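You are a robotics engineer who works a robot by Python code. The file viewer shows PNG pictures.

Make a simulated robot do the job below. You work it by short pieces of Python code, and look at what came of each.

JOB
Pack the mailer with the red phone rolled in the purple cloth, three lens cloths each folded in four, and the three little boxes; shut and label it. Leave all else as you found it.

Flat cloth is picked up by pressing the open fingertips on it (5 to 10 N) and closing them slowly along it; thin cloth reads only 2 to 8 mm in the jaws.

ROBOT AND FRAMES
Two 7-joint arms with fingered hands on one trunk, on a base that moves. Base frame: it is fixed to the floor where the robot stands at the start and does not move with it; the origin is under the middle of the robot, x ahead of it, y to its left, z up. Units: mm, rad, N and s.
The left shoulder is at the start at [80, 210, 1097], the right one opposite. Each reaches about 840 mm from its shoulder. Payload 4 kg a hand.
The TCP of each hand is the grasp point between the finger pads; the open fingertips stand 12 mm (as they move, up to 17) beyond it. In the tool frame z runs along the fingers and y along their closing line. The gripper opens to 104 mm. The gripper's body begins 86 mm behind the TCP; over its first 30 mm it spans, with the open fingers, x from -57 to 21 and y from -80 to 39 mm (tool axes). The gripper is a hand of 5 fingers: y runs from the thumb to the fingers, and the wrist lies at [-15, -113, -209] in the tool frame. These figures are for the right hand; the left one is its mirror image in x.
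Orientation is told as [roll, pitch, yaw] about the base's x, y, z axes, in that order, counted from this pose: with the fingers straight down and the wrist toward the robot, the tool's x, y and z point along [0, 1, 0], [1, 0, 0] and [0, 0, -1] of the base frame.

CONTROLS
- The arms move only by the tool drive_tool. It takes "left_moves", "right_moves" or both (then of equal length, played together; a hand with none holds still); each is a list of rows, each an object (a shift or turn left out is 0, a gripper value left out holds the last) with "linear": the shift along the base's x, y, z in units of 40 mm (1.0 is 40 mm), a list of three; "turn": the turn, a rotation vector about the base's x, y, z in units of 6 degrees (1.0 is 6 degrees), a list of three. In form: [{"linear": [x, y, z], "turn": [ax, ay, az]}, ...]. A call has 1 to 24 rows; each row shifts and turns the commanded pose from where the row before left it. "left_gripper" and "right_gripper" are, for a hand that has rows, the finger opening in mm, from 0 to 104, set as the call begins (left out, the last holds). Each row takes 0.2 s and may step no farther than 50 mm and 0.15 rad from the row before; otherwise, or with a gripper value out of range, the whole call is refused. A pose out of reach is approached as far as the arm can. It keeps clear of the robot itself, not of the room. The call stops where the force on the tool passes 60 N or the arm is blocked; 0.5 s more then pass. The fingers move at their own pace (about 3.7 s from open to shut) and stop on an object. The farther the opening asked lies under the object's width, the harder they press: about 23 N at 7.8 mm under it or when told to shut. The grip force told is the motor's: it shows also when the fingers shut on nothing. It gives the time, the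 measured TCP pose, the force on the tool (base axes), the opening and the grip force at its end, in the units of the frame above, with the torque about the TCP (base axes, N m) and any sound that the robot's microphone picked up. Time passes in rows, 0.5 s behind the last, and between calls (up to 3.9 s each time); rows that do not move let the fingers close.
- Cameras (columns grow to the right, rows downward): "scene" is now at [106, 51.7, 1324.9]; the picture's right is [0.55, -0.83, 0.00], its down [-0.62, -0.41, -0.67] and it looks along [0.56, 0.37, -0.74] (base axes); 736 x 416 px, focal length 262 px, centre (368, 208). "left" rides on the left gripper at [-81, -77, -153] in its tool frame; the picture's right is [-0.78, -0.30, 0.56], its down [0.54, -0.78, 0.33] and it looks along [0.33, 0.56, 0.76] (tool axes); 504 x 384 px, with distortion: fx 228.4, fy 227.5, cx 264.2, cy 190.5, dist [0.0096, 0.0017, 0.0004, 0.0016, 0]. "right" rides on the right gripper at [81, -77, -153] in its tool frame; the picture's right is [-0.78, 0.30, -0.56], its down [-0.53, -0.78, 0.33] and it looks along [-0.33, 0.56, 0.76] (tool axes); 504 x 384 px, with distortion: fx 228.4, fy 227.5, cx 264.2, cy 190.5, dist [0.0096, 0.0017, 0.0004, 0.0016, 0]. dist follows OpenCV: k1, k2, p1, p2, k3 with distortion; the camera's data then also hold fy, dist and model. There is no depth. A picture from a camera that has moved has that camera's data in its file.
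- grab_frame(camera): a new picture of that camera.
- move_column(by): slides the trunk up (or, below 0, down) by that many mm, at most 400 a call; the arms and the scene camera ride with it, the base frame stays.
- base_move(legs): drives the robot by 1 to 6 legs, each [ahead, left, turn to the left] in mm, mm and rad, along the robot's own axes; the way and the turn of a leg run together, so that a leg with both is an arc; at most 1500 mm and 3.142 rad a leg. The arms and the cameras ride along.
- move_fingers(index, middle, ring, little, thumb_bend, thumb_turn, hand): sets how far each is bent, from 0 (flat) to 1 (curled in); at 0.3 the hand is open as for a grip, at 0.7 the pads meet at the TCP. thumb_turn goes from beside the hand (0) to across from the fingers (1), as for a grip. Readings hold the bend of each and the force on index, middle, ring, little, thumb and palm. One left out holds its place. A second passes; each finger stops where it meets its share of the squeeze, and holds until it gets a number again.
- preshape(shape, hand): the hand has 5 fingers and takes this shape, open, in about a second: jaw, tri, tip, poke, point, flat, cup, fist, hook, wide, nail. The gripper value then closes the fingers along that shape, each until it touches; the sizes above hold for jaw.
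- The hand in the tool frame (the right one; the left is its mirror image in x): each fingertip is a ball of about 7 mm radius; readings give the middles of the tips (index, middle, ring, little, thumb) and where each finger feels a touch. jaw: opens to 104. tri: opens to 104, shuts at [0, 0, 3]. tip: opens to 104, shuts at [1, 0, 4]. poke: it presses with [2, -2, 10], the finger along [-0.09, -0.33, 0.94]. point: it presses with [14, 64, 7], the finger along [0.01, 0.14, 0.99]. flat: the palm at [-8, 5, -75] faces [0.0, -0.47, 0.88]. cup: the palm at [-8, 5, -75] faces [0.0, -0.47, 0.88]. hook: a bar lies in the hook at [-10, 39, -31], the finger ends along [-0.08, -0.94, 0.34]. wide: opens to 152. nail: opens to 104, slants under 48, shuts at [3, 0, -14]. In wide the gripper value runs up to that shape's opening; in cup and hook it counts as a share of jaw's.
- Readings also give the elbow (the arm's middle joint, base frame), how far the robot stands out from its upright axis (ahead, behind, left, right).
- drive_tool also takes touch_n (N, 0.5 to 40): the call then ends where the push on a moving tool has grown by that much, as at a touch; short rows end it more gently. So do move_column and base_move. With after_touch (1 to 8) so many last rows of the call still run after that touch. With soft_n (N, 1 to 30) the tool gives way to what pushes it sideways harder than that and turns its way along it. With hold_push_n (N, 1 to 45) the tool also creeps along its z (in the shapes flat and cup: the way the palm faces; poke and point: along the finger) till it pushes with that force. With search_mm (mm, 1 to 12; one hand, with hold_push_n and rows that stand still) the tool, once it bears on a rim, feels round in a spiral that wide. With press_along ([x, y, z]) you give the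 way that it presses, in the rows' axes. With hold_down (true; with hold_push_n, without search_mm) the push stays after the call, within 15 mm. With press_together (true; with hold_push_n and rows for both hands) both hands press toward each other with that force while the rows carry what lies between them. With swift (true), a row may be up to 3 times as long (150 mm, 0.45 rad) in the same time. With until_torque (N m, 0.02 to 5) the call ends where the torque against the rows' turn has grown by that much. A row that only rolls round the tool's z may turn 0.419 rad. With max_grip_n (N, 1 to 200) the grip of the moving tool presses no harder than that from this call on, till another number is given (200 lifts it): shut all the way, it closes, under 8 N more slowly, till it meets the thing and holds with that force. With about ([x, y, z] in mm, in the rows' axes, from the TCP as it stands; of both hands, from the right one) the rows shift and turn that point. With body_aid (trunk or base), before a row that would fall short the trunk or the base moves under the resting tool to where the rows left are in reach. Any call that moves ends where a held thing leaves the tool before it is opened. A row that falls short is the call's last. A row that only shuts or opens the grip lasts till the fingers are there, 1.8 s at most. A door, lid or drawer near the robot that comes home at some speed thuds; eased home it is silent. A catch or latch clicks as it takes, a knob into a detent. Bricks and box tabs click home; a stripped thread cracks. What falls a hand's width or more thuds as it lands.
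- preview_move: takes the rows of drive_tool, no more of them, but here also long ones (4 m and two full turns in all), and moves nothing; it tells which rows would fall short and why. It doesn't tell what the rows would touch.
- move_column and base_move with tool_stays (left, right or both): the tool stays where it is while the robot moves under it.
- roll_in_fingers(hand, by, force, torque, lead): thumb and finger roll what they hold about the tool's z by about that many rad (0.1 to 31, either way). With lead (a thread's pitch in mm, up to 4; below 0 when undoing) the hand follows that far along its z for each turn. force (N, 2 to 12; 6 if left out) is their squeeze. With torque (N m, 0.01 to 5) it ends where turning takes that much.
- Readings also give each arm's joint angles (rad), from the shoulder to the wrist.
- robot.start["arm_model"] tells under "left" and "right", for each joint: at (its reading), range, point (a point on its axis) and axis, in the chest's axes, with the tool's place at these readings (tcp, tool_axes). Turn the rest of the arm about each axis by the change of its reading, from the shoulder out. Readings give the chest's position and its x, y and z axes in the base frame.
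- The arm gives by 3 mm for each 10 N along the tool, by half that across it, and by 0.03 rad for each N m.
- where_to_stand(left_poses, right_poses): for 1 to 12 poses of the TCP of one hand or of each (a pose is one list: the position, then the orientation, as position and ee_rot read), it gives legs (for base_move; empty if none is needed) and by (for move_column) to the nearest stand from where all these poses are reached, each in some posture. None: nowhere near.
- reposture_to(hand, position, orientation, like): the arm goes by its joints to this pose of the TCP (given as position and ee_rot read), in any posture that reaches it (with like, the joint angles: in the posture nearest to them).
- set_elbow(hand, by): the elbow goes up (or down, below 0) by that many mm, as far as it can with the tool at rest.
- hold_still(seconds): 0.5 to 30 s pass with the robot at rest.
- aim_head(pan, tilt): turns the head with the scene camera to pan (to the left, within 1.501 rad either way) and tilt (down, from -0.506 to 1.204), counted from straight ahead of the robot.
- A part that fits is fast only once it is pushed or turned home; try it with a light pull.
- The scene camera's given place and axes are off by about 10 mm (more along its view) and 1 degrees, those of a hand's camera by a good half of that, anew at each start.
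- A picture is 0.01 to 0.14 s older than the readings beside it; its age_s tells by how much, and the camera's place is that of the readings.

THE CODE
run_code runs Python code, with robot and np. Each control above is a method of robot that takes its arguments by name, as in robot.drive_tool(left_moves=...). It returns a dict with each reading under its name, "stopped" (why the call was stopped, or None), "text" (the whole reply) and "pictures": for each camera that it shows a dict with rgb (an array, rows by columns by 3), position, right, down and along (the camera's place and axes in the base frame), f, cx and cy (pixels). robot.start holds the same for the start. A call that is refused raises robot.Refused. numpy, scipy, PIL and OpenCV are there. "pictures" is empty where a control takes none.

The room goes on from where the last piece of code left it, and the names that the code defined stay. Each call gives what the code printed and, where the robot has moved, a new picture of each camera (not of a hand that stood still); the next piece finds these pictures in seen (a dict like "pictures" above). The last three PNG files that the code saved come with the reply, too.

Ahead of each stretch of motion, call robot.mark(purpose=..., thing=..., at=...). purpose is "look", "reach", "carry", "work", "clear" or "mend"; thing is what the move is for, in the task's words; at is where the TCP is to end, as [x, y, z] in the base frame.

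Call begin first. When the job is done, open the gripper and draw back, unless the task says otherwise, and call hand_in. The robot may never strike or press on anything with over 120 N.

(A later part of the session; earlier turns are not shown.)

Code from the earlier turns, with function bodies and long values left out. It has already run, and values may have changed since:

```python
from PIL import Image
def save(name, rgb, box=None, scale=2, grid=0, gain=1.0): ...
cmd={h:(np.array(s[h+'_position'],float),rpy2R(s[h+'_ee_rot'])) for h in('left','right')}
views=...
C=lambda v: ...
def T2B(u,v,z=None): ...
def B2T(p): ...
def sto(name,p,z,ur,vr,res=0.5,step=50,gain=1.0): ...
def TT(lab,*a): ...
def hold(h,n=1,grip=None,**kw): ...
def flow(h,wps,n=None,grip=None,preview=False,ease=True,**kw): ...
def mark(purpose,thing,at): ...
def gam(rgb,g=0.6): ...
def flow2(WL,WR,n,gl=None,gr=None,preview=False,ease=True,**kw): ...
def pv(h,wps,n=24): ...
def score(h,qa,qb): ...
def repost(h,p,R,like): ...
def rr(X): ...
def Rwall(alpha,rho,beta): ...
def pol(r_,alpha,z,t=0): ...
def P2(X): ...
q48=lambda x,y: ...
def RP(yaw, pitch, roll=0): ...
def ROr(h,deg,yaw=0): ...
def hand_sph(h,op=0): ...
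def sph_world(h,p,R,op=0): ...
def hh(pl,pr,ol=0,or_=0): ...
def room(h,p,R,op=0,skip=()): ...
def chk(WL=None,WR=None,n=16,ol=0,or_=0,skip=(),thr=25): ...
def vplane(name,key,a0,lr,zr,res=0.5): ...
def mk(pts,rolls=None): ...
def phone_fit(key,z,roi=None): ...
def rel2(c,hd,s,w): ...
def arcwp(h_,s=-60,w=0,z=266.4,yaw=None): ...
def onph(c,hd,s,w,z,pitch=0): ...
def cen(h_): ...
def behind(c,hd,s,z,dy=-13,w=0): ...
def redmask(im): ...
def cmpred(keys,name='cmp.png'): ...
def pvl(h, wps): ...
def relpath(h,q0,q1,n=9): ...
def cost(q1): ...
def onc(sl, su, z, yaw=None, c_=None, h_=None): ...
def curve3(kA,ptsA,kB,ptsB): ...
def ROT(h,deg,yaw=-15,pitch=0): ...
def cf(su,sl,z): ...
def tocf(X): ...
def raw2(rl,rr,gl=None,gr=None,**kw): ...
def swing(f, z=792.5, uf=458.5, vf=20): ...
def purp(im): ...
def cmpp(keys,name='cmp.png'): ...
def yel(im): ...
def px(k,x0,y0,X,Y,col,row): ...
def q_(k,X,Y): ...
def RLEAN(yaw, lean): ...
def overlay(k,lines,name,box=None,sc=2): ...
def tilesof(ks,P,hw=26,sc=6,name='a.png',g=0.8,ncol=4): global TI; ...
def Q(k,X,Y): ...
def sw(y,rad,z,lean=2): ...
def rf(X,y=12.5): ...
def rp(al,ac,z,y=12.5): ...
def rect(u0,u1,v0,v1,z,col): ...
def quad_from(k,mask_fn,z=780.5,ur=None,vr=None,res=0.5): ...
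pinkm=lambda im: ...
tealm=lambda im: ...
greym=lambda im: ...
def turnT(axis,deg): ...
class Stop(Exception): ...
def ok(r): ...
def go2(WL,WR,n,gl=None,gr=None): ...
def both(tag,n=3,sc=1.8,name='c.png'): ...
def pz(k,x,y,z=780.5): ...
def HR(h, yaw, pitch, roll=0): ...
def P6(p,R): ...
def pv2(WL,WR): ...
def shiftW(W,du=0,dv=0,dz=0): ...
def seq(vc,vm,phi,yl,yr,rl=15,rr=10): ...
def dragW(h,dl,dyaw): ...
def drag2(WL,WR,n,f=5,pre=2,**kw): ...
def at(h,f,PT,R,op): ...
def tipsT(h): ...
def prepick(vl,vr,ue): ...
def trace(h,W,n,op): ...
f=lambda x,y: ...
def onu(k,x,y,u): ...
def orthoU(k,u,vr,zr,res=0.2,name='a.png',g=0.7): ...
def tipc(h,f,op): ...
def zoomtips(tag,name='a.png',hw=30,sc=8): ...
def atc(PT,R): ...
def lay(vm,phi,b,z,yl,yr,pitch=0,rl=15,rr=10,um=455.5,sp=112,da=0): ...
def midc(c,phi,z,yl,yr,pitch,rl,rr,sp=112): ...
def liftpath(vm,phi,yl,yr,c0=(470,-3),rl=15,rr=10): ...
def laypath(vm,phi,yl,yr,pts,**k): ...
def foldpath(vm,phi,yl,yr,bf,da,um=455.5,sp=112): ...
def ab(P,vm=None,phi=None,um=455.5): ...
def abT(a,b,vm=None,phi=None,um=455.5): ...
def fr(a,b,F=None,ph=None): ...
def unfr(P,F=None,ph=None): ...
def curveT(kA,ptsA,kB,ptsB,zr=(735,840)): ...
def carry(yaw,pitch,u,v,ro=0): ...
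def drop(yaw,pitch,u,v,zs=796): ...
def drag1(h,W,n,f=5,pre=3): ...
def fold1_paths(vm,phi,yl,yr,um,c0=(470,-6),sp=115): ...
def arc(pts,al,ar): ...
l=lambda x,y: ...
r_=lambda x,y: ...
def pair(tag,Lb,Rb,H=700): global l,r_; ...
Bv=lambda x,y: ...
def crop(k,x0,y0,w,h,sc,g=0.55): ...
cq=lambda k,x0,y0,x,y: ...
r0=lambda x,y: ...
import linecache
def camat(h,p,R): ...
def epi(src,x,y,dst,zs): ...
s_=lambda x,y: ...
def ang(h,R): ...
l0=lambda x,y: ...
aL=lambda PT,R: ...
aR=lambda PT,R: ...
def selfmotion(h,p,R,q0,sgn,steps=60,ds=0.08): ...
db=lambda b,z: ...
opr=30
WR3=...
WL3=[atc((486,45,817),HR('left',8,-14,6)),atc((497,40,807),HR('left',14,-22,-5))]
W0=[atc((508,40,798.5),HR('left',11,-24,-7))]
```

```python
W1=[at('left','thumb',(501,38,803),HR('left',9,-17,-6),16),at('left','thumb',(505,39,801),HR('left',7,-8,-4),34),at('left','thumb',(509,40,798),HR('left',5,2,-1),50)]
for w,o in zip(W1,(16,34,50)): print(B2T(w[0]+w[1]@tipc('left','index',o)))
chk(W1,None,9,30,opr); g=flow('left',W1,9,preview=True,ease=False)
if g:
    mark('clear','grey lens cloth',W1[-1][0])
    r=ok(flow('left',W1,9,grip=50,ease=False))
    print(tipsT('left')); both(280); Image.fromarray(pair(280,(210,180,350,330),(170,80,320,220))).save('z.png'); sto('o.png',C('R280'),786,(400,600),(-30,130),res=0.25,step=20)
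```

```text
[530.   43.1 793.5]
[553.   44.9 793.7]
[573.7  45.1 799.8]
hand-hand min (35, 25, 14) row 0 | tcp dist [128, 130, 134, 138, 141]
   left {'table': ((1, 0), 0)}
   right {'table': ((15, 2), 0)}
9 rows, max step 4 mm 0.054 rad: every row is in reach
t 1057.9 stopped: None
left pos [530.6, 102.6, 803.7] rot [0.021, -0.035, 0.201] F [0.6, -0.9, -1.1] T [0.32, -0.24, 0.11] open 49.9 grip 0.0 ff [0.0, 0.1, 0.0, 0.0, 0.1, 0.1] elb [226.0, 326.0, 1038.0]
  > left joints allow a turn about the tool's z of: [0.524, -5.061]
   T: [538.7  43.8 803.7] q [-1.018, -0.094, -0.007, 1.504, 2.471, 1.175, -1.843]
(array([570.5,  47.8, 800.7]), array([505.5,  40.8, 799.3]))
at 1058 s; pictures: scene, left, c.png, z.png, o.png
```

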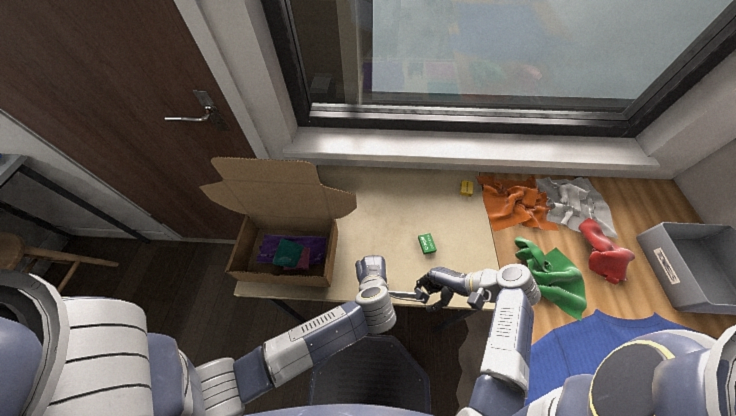

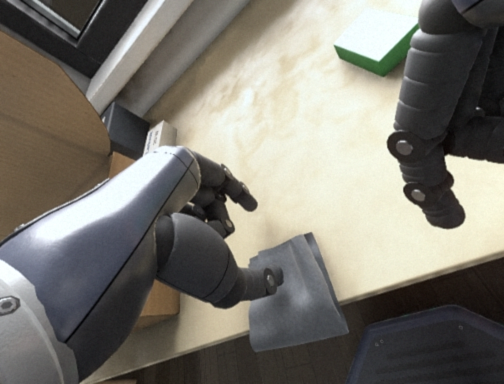

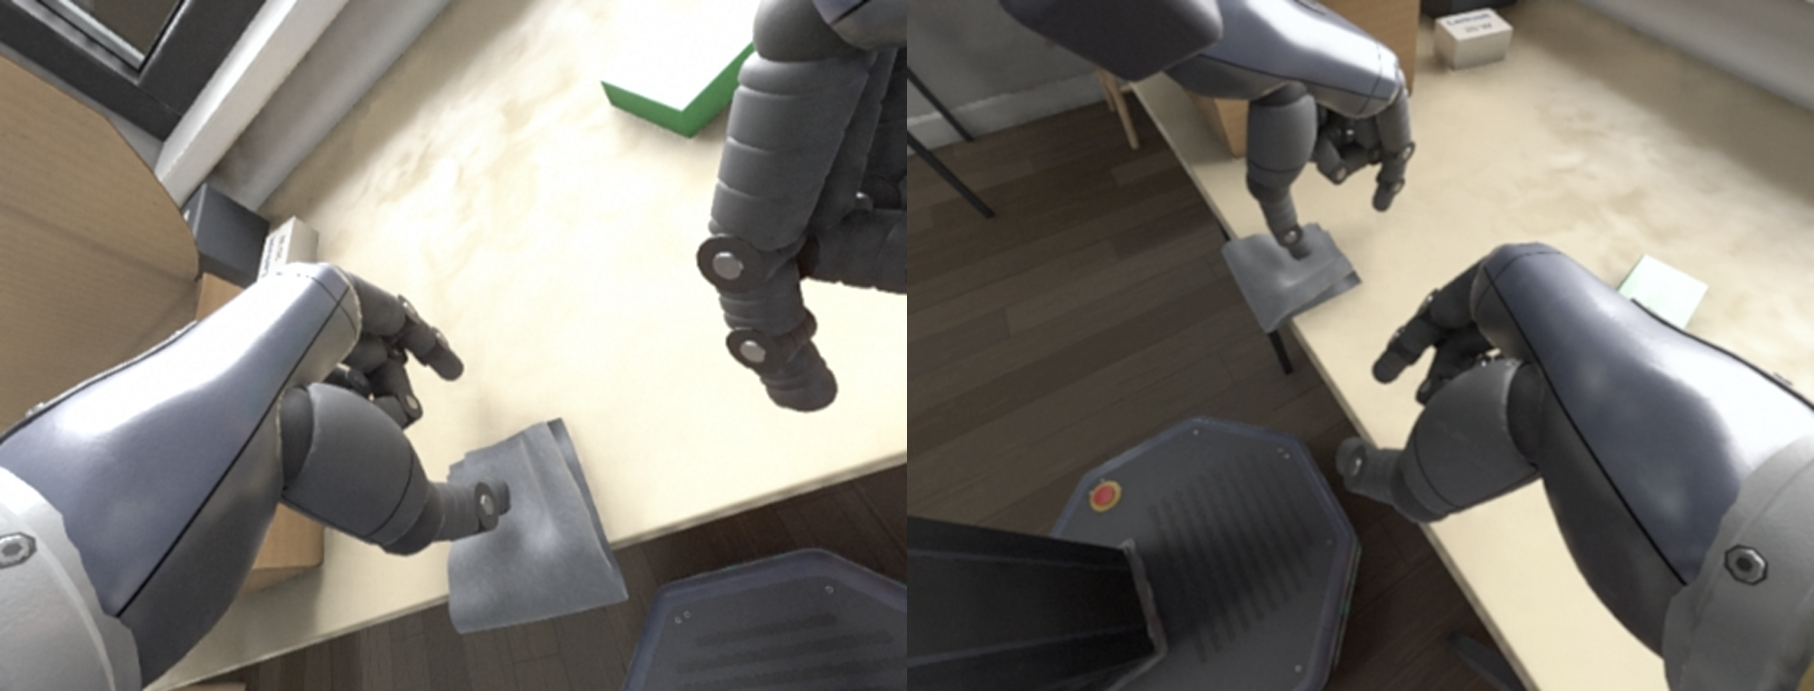

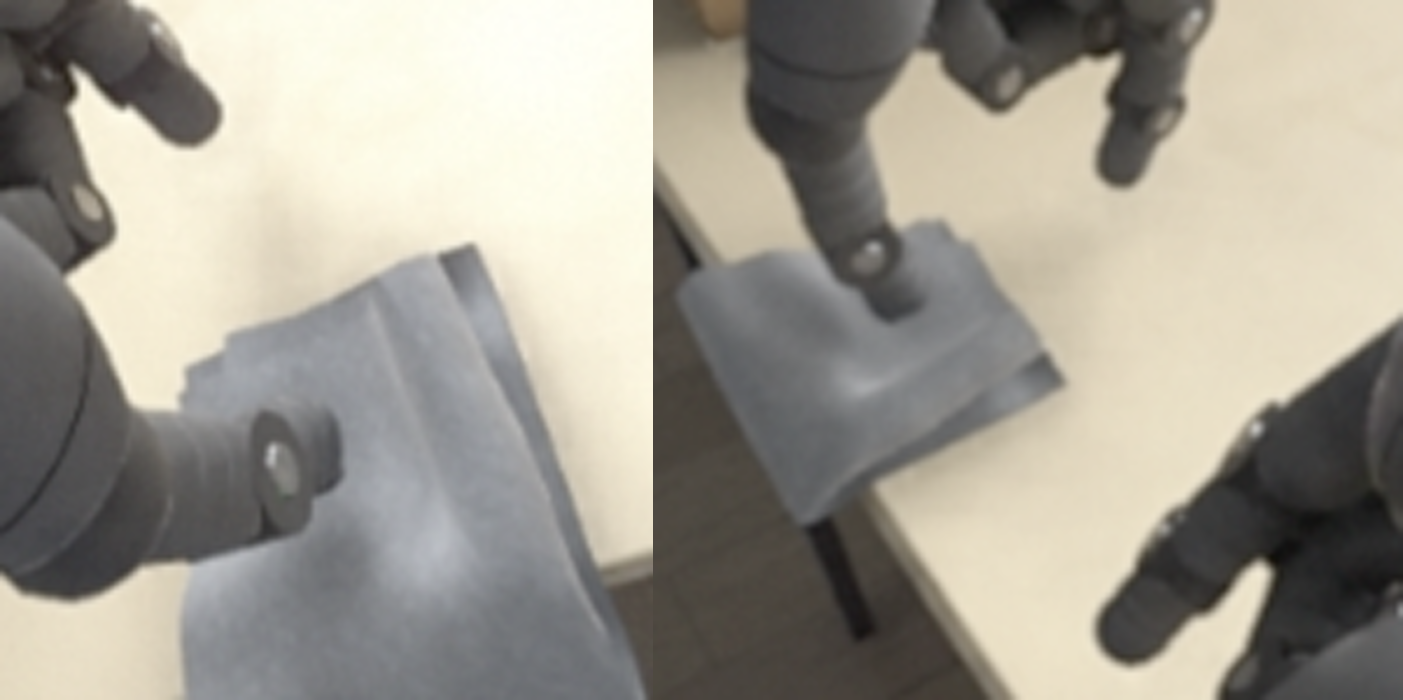

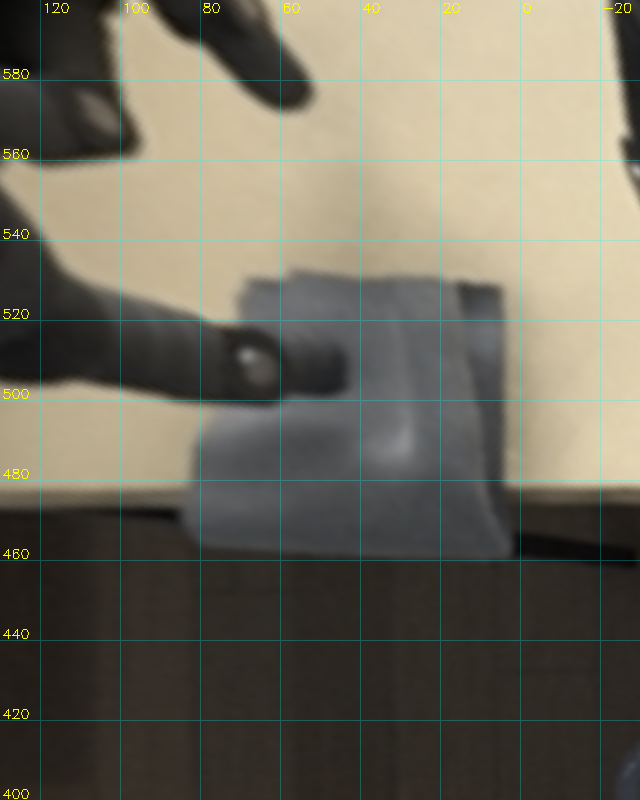

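```python
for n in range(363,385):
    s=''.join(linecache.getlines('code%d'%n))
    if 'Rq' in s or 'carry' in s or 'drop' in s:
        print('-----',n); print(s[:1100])
sto('o.png',C('S280'),800,(490,700),(160,450),res=0.3,step=20,gain=1.8)
```

```text
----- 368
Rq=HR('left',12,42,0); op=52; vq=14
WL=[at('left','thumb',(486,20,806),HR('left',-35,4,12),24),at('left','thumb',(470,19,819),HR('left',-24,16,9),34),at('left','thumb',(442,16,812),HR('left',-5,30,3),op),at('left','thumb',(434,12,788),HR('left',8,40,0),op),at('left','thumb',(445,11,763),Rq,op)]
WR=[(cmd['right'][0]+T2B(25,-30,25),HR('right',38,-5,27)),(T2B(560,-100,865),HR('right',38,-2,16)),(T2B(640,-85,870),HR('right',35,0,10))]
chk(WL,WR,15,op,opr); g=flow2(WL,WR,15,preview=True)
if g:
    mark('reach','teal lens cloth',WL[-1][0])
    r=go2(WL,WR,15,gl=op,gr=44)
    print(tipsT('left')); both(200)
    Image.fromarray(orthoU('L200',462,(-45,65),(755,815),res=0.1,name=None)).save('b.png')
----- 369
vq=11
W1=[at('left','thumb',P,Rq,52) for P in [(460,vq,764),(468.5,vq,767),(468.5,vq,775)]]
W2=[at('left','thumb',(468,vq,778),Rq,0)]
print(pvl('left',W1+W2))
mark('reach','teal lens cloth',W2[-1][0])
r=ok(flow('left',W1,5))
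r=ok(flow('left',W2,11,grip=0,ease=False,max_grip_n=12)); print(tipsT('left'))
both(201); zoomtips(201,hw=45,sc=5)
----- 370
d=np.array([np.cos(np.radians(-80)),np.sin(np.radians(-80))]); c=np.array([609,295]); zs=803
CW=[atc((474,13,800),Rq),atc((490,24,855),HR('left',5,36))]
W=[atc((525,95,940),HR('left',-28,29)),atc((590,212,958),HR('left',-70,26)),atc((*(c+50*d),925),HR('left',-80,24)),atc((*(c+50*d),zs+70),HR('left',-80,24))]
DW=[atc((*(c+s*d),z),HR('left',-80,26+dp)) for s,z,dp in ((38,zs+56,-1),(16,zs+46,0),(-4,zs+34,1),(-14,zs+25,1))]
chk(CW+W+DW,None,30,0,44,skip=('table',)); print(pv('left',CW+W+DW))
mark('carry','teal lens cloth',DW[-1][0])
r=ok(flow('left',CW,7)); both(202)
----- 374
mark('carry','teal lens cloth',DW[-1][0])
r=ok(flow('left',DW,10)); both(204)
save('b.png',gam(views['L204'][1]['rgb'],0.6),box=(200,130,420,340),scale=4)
at 1058 s; pictures: o.png
```

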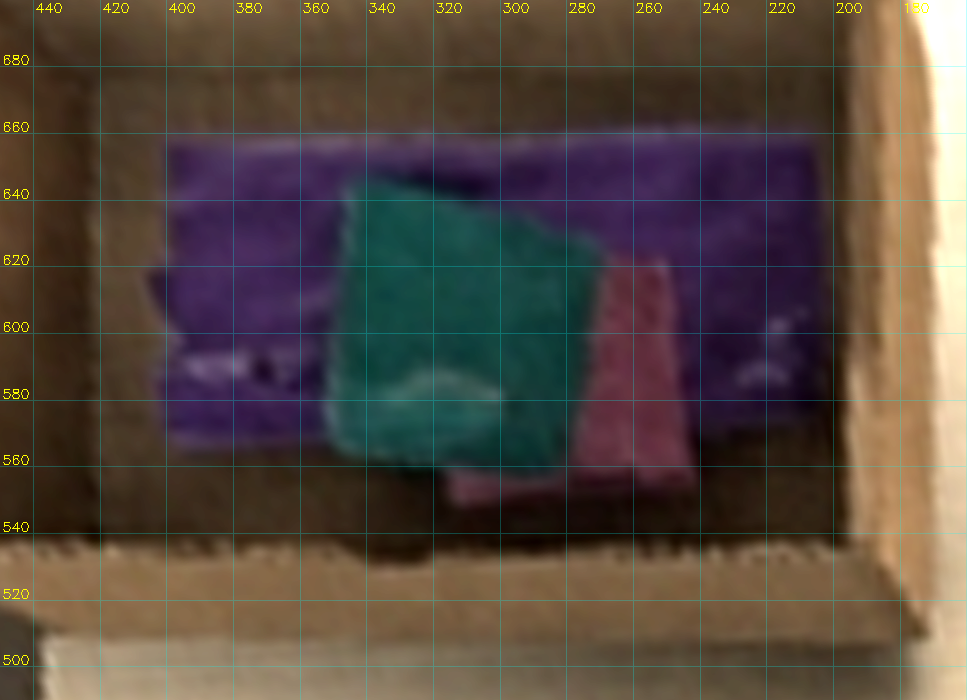

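```python
Rq=HR('left',0,42,0); op=52; vq=42
WL=[at('left','thumb',(506,41,822),HR('left',5,6,0),op),at('left','thumb',(480,42,836),HR('left',3,18,0),op),at('left','thumb',(442,42,822),HR('left',1,32,0),op),at('left','thumb',(432,42,790),HR('left',0,41,0),op),at('left','thumb',(444,vq,764),Rq,op)]
WR=[(cmd['right'][0]+T2B(25,-20,25),HR('right',36,-5,27)),(T2B(560,-115,865),HR('right',32,-2,16)),(T2B(640,-112,868),HR('right',22,0,4))]
chk(WL,WR,15,op,opr); g=flow2(WL,WR,15,preview=True)
if g:
    mark('reach','grey lens cloth',WL[-1][0])
    r=go2(WL,WR,15,gl=op,gr=74)
    print(tipsT('left')); both(281)
    Image.fromarray(orthoU('L281',462,(-15,95),(755,815),res=0.1,name=None)).save('b.png')
```

```text
hand-hand min (46, 25, 25) row 1 | tcp dist [142, 148, 151, 158, 176, 198, 225, 243]
   left {'table': ((10, 4), 0)}
   right {'table': ((15, 2), 0)}
max step 16 mm 0.057 rad: every row is in reach
t 1061.4 stopped: None
left pos [456.9, 93.5, 789.8] rot [-0.005, -0.737, 0.113] F [0.6, -0.4, 0.9] T [0.16, -0.02, -0.1] open 51.1 grip 0.0 ff [0.0, 0.1, 0.0, 0.0, 0.0, 0.0] elb [244.0, 332.0, 1038.0]
right pos [649.4, -42.0, 868.3] rot [0.072, -0.002, 0.496] F [-3.3, -0.4, 0.5] T [-0.09, -0.3, -0.11] open 72.0 grip 0.0 ff [0.1, 0.0, 0.1, 0.1, 0.1, 0.0] elb [264.0, -123.0, 1036.0]
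  > left joints allow a turn about the tool's z of: [1.396, -2.443]
  > right joints allow a turn about the tool's z of: [2.094, -3.142]
   left T: [464.4  42.8 789.8] q [-1.241, -0.093, -0.468, 0.99, 1.768, 1.585, -0.887]
   right T: [ 640.9 -113.   868.3] q [0.469, -0.066, -0.365, 1.698, 0.363, -1.101, -0.55]
(array([491.3,  42.9, 809.1]), array([441.1,  42.9, 764.2]))
at 1061 s; pictures: scene, right, left, c.png, b.png
```

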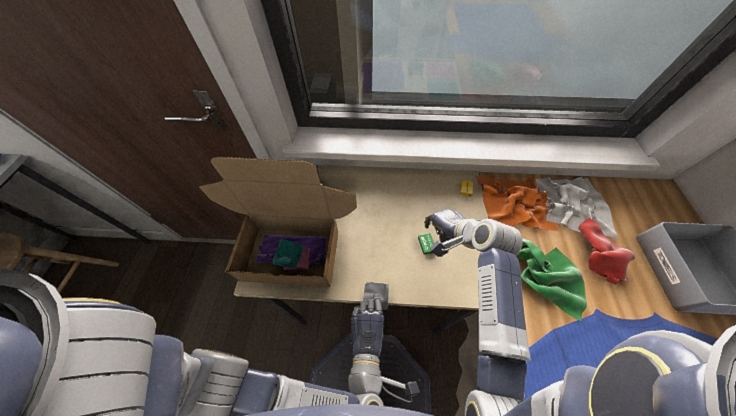

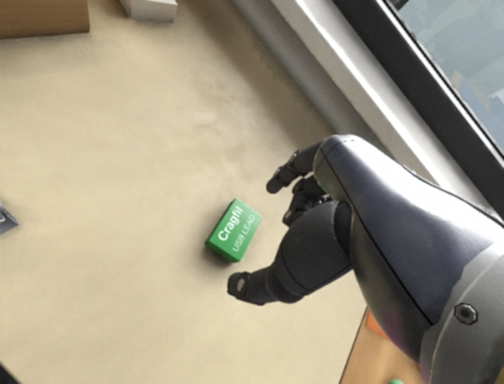

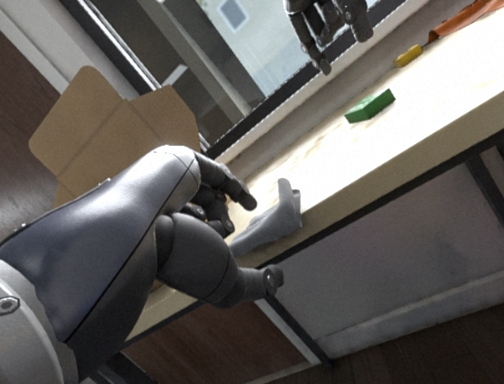

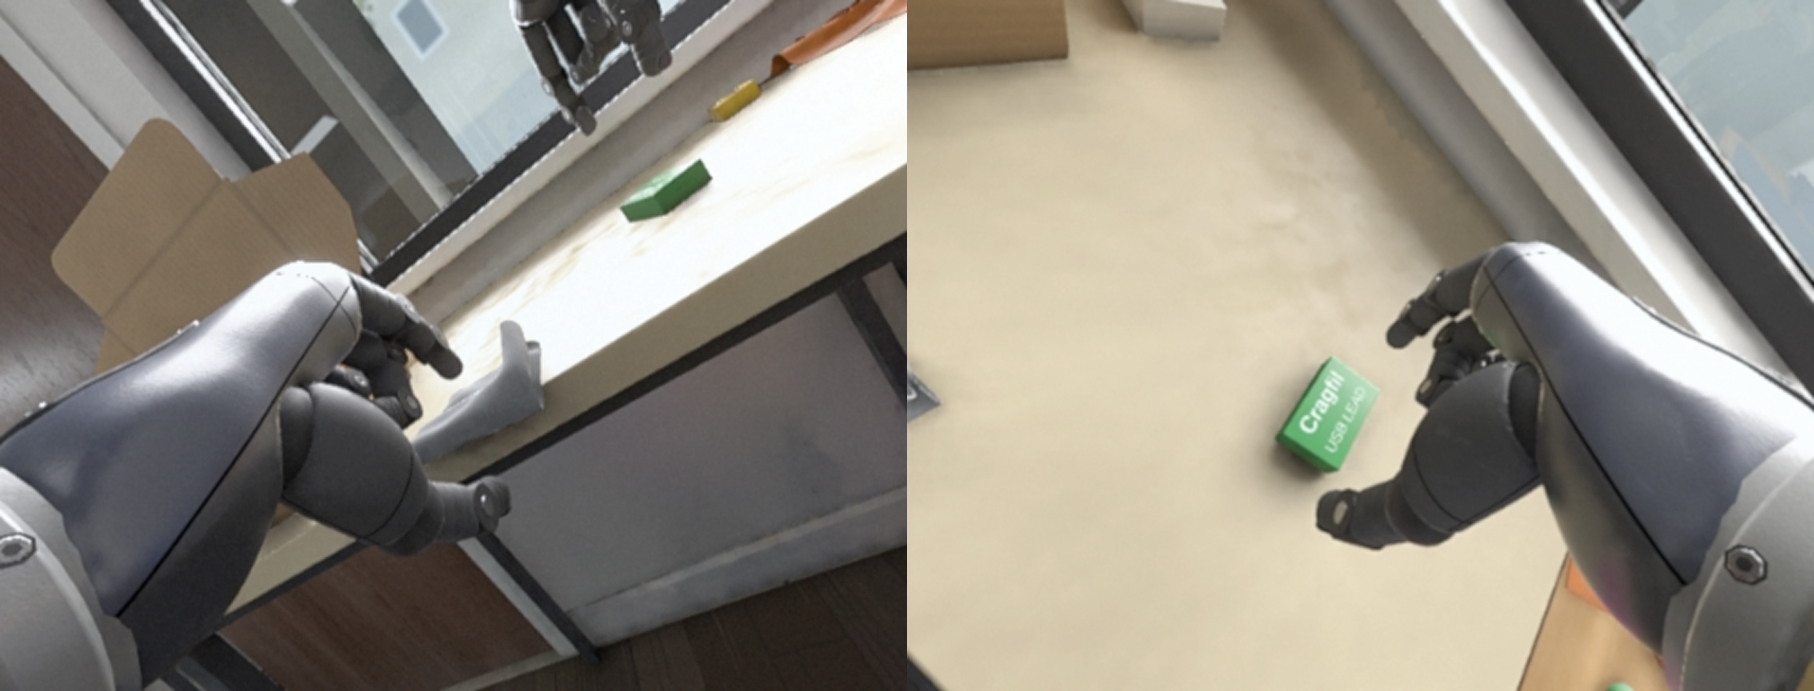

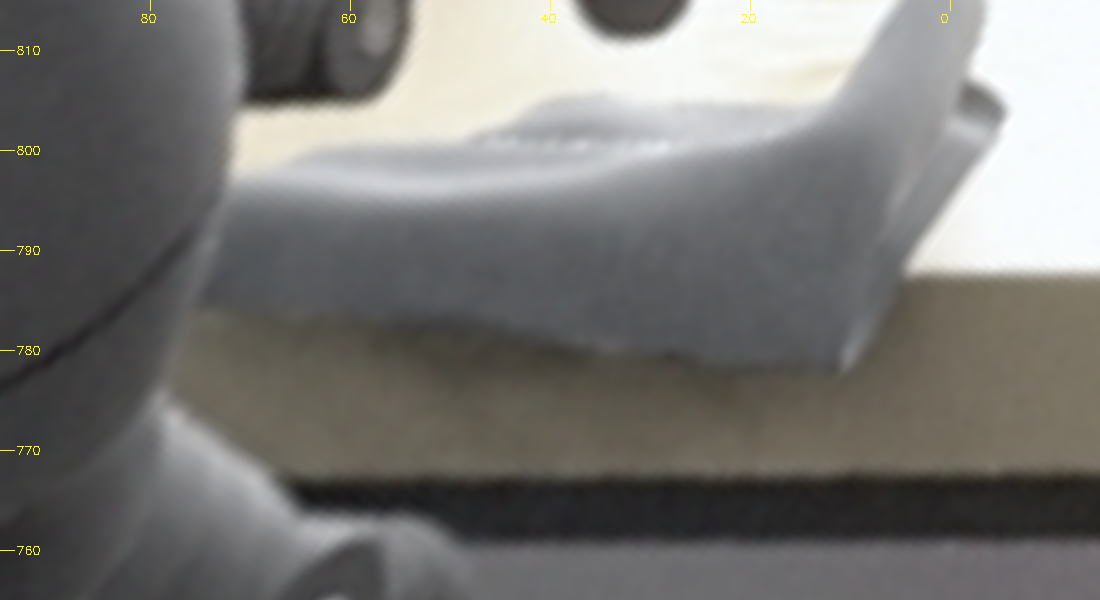

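```python
vq=40
W1=[at('left','thumb',P,Rq,52) for P in [(461,vq,764),(470.5,vq,767),(470.5,vq,775)]]
W2=[at('left','thumb',(469,vq,778),Rq,0)]
print(pvl('left',W1+W2))
mark('reach','grey lens cloth',W2[-1][0])
r=ok(flow('left',W1,5))
r=ok(flow('left',W2,11,grip=0,ease=False,max_grip_n=12))
if r['left_grip_force']<6: r=ok(hold('left',2))
print(tipsT('left'))
both(282); zoomtips(282,hw=45,sc=5)
```

```text
every row is in reach
t 1062.8 stopped: None
left pos [484.0, 94.8, 800.9] rot [-0.003, -0.735, 0.113] F [-0.4, -1.1, -1.6] T [0.03, -0.42, 0.07] open 51.1 grip 0.0 ff [0.0, 0.0, 0.1, 0.0, 0.0, 0.0] elb [236.0, 340.1, 1039.0]
  > left joints allow a turn about the tool's z of: [1.222, -2.618]
   T: [491.5  41.1 800.9] q [-1.189, -0.122, -0.38, 1.061, 1.684, 1.482, -0.949]
t 1065.5 stopped: None
left pos [462.2, 91.5, 788.4] rot [-0.007, -0.738, 0.113] F [-1.0, -0.8, 3.8] T [-0.03, -0.16, -0.01] open 0.0 grip 11.8 ff [0.0, 0.1, 0.1, 0.0, 0.1, 0.1] elb [244.0, 330.0, 1037.0]
  > left joints allow a turn about the tool's z of: [1.396, -2.618]
   T: [469.4  40.2 788.4] q [-1.22, -0.086, -0.469, 0.977, 1.756, 1.566, -0.883]
(array([473.8,  38.6, 787.2]), array([464.2,  40.9, 777.1]))
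at 1065 s; pictures: scene, left, c.png, a.png
```

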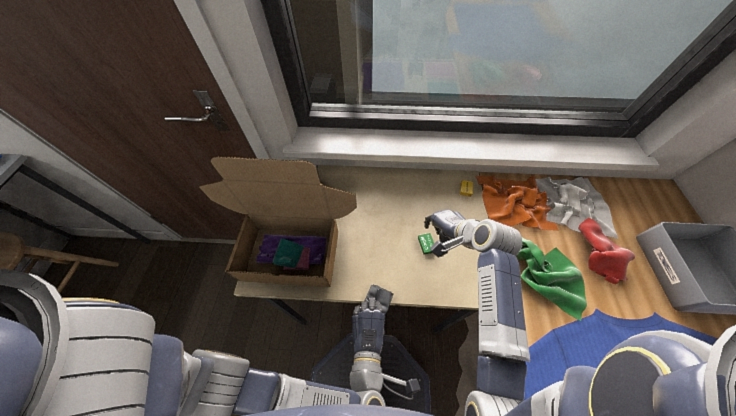

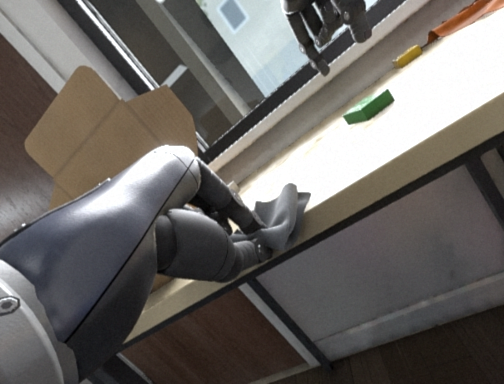

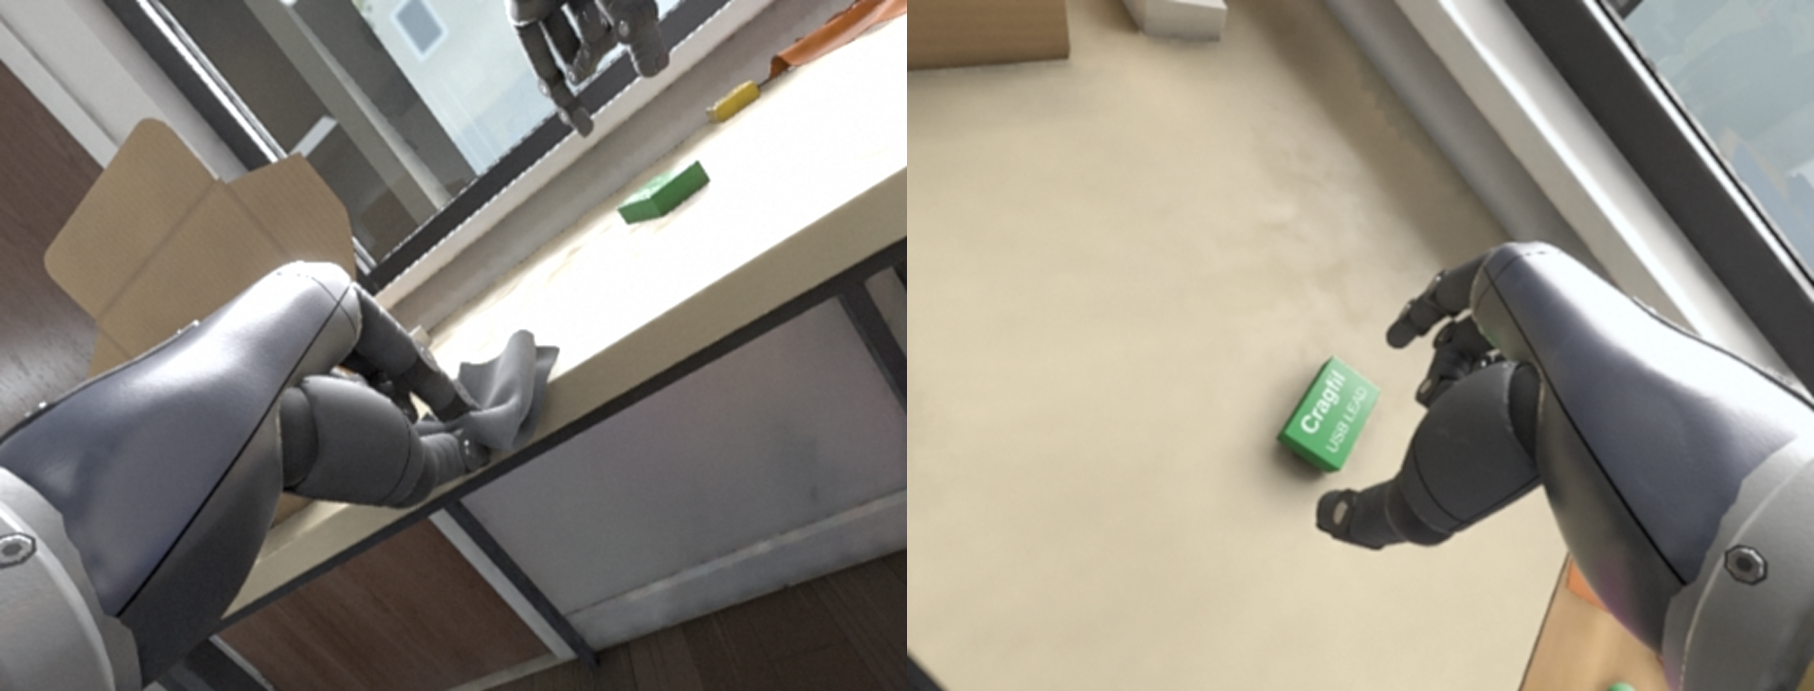

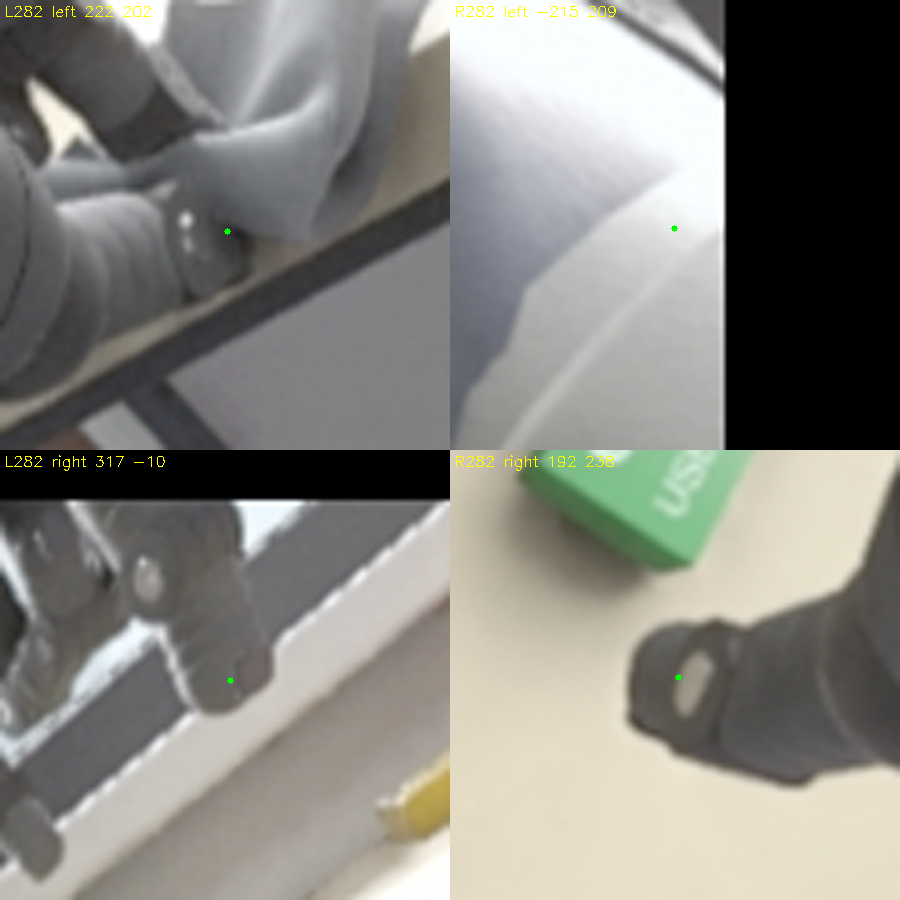

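```python
CW=[atc((474,41,800),Rq),atc((492,48,855),HR('left',-3,36))]
chk(CW,None,8,0,74)
mark('carry','grey lens cloth',T2B(605,262,823))
r=ok(flow('left',CW,7)); both(283)
Image.fromarray(pair(283,(215,175,345,305),(0,100,130,230))).save('z.png')
save('a.png',gam(views['S283'][1]['rgb'],0.7),box=(345,265,415,335),scale=11)
```

```text
hand-hand min (115, 7, 25) row 8 | tcp dist [241, 237, 231, 224, 220]
   left {'table': ((0, 0), 0)}
   right {}
t 1067.3 stopped: None
left pos [479.5, 101.7, 859.8] rot [0.0, -0.63, 0.056] F [0.3, -0.6, 0.3] T [0.13, -0.14, 0.23] open 0.0 grip 11.9 ff [0.0, 0.1, 0.1, 0.0, 0.0, 0.1] elb [212.0, 386.0, 1054.0]
  > left joints allow a turn about the tool's z of: [1.396, -2.443]
   T: [487.8  48.5 859.8] q [-1.223, -0.302, -0.269, 1.485, 1.721, 1.361, -1.236]
at 1067 s; pictures: scene, left, c.png, z.png, a.png
```

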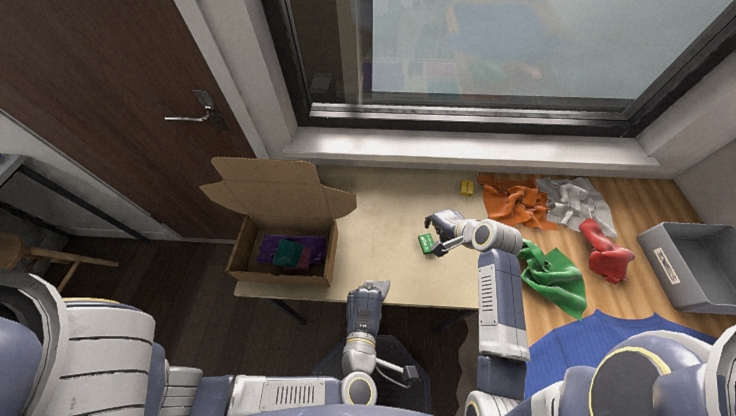

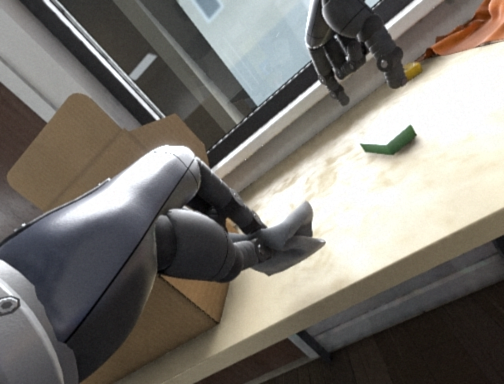

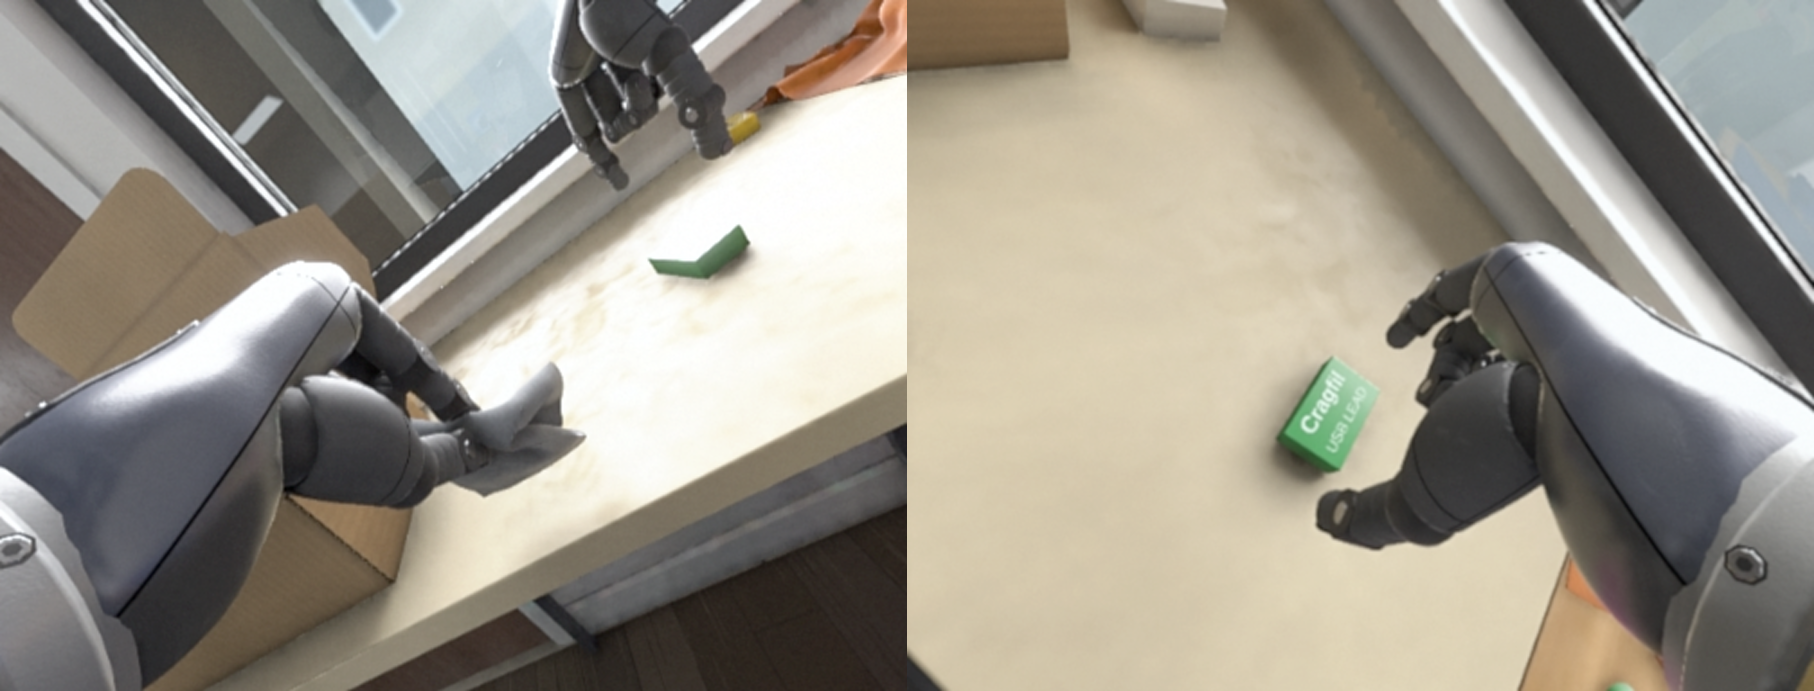

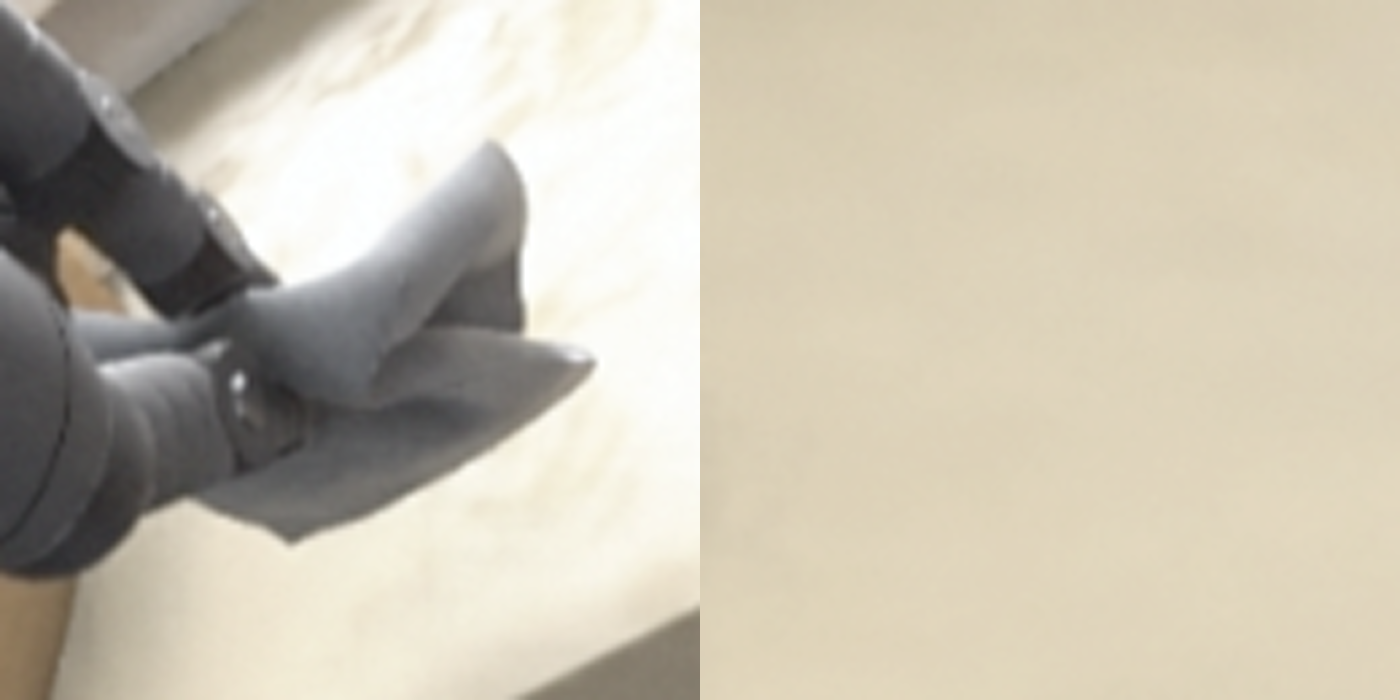

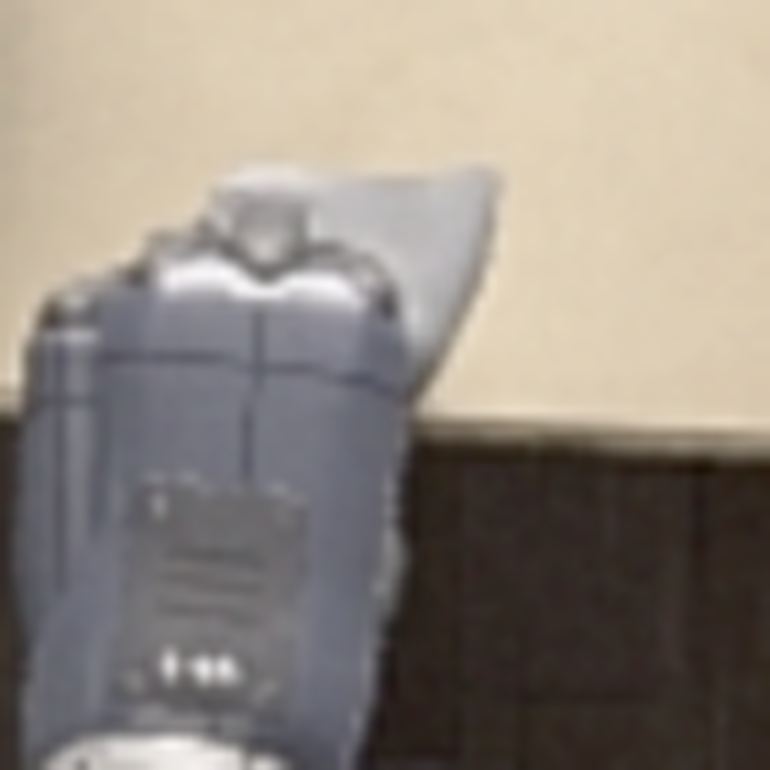

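```python
s_=lambda x,y:(345+(x+.5)/11-.5,265+(y+.5)/11-.5)
TT('top tip',('L283',*l(490,142)),('S283',*s_(497,172)))
print(tipsT('left'))
for nm,(x,y) in (('bottom right',(597,362)),('bottom left',(293,543)),('kink',(360,405)),('top far',(525,330))):
    print(nm,[onu('L283',*l(x,y),u).tolist() for u in (470,490,505,520,535)])
Image.fromarray(np.hstack([crop('L202',215,175,130,130,5,0.7),crop('L283',215,175,130,130,5,0.7)])).save('z.png')
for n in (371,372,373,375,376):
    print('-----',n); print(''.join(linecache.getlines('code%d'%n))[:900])
```

```text
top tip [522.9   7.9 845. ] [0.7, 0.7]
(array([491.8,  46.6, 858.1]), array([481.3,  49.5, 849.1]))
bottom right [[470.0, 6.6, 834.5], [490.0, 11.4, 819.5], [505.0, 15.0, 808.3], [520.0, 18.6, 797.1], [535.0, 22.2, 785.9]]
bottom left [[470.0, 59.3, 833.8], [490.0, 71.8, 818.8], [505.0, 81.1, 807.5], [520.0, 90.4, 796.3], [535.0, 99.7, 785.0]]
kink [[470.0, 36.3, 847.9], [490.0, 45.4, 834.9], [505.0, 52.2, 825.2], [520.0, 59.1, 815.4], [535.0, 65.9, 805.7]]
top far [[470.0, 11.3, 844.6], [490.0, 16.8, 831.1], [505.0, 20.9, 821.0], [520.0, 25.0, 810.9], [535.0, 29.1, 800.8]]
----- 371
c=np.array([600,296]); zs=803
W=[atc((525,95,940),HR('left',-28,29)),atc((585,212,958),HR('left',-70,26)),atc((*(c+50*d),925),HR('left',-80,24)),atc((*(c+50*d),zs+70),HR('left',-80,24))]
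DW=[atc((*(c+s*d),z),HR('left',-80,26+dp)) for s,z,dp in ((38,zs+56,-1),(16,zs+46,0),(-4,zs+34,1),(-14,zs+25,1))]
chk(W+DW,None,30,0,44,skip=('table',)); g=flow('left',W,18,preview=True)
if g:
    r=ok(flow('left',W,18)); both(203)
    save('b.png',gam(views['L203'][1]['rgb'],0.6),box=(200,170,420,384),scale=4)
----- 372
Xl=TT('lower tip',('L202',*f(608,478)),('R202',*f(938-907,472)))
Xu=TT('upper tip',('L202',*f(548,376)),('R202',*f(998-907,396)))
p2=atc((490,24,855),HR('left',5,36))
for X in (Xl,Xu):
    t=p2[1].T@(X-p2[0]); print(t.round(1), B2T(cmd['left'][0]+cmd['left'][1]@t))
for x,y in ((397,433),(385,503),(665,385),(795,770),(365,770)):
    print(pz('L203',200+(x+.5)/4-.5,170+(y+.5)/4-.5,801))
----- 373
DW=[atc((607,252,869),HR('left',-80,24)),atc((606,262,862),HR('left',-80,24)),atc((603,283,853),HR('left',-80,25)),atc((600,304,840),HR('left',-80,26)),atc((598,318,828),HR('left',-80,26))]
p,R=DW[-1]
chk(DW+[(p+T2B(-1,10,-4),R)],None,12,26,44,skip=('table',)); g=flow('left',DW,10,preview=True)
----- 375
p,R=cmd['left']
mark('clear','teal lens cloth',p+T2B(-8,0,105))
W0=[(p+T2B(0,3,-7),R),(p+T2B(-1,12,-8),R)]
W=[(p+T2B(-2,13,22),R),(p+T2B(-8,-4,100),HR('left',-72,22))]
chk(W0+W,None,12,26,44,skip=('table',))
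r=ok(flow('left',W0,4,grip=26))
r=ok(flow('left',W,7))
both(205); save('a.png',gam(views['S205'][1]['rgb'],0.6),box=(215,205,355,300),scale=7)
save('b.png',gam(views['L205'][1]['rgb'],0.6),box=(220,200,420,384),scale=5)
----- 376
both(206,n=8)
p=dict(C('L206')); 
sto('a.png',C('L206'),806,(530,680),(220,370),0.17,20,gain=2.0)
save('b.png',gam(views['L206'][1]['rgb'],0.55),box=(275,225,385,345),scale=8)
at 1067 s; pictures: z.png
```

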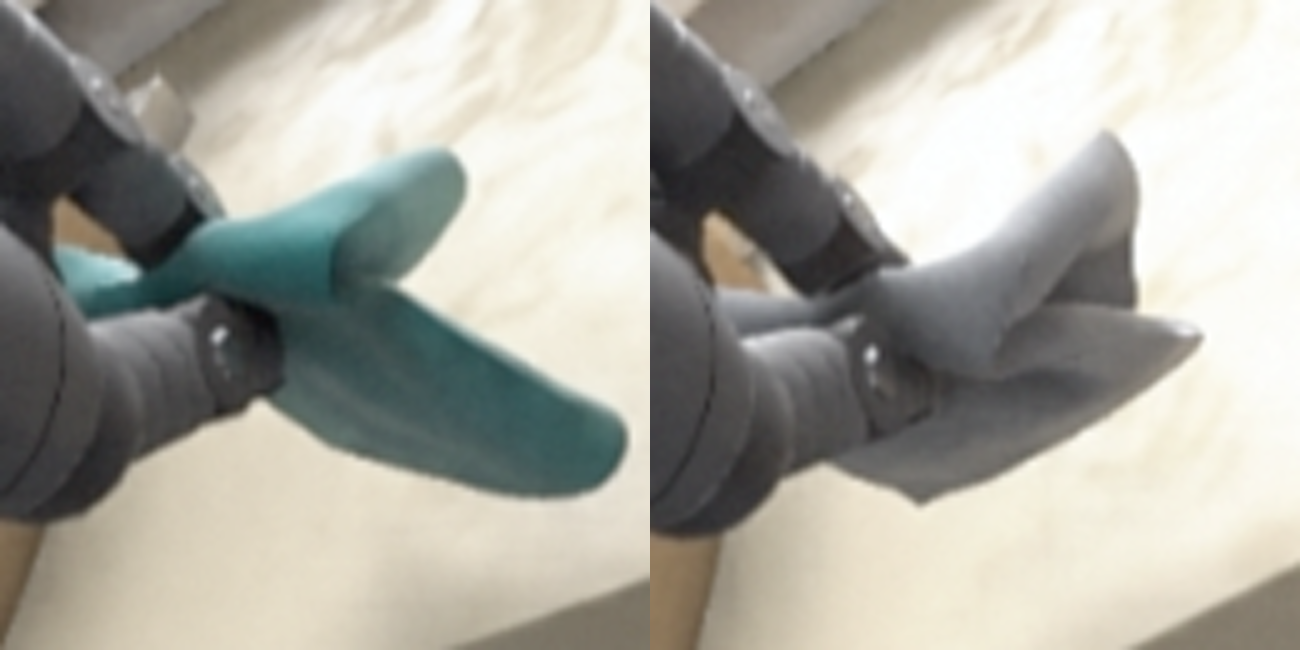

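```python
W=[atc((525,100,935),HR('left',-28,31)),atc((585,212,955),HR('left',-70,27)),atc((607,240,925),HR('left',-80,26)),atc((607,240,858),HR('left',-80,26))]
DW=[atc((607,241,843),HR('left',-80,26)),atc((606,256,834),HR('left',-80,26)),atc((604,276,828),HR('left',-80,26))]
p,R=DW[-1]
chk(W+DW+[(p+T2B(-2,22,-2),R)],None,30,0,74,skip=('table',)); g=flow('left',W+DW,24,preview=True)
```

```text
hand-hand min (106, 7, 25) row 3 | tcp dist [220, 223, 232, 243, 255, 267, 282, 297, 314, 330, 347, 361, 356, 356, 391, 415]
   left {'back': ((18, 12), 27), 'lid': ((14, 13), 23)}
   right {}
24 rows, max step 27 mm 0.076 rad: every row is in reach
at 1067 s; pictures: scene
```

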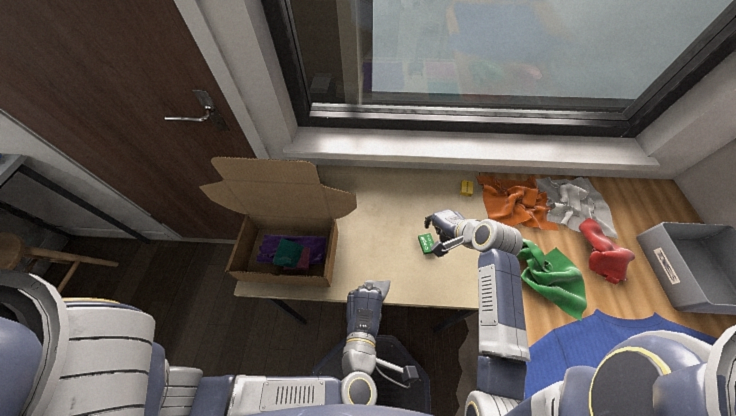

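```python
if flow('left',W,17,preview=True):
    r=ok(flow('left',W,17)); both(284); print(tipsT('left'))
    save('b.png',gam(views['L284'][1]['rgb'],0.6),box=(200,150,420,364),scale=4)
    save('a.png',gam(views['S284'][1]['rgb'],0.6),box=(215,205,355,300),scale=7)
```

```text
17 rows, max step 30 mm 0.099 rad: every row is in reach
t 1071.4 stopped: None
left pos [573.7, 307.7, 861.7] rot [-0.005, -0.461, -1.284] F [0.0, -0.1, 1.3] T [0.0, -0.02, -0.06] open 0.0 grip 11.6 ff [0.1, 0.0, 0.0, 0.0, 0.0, 0.0] elb [257.0, 500.0, 1121.0]
  > left joints allow a turn about the tool's z of: [0.175, -1.047]
   T: [604.  242.9 861.7] q [-1.784, -0.766, 1.337, 1.147, 2.08, -1.176, -1.902]
(array([603.1, 238.8, 859.4]), array([603.2, 251. , 852.3]))
at 1072 s; pictures: scene, left, c.png, b.png, a.png
```

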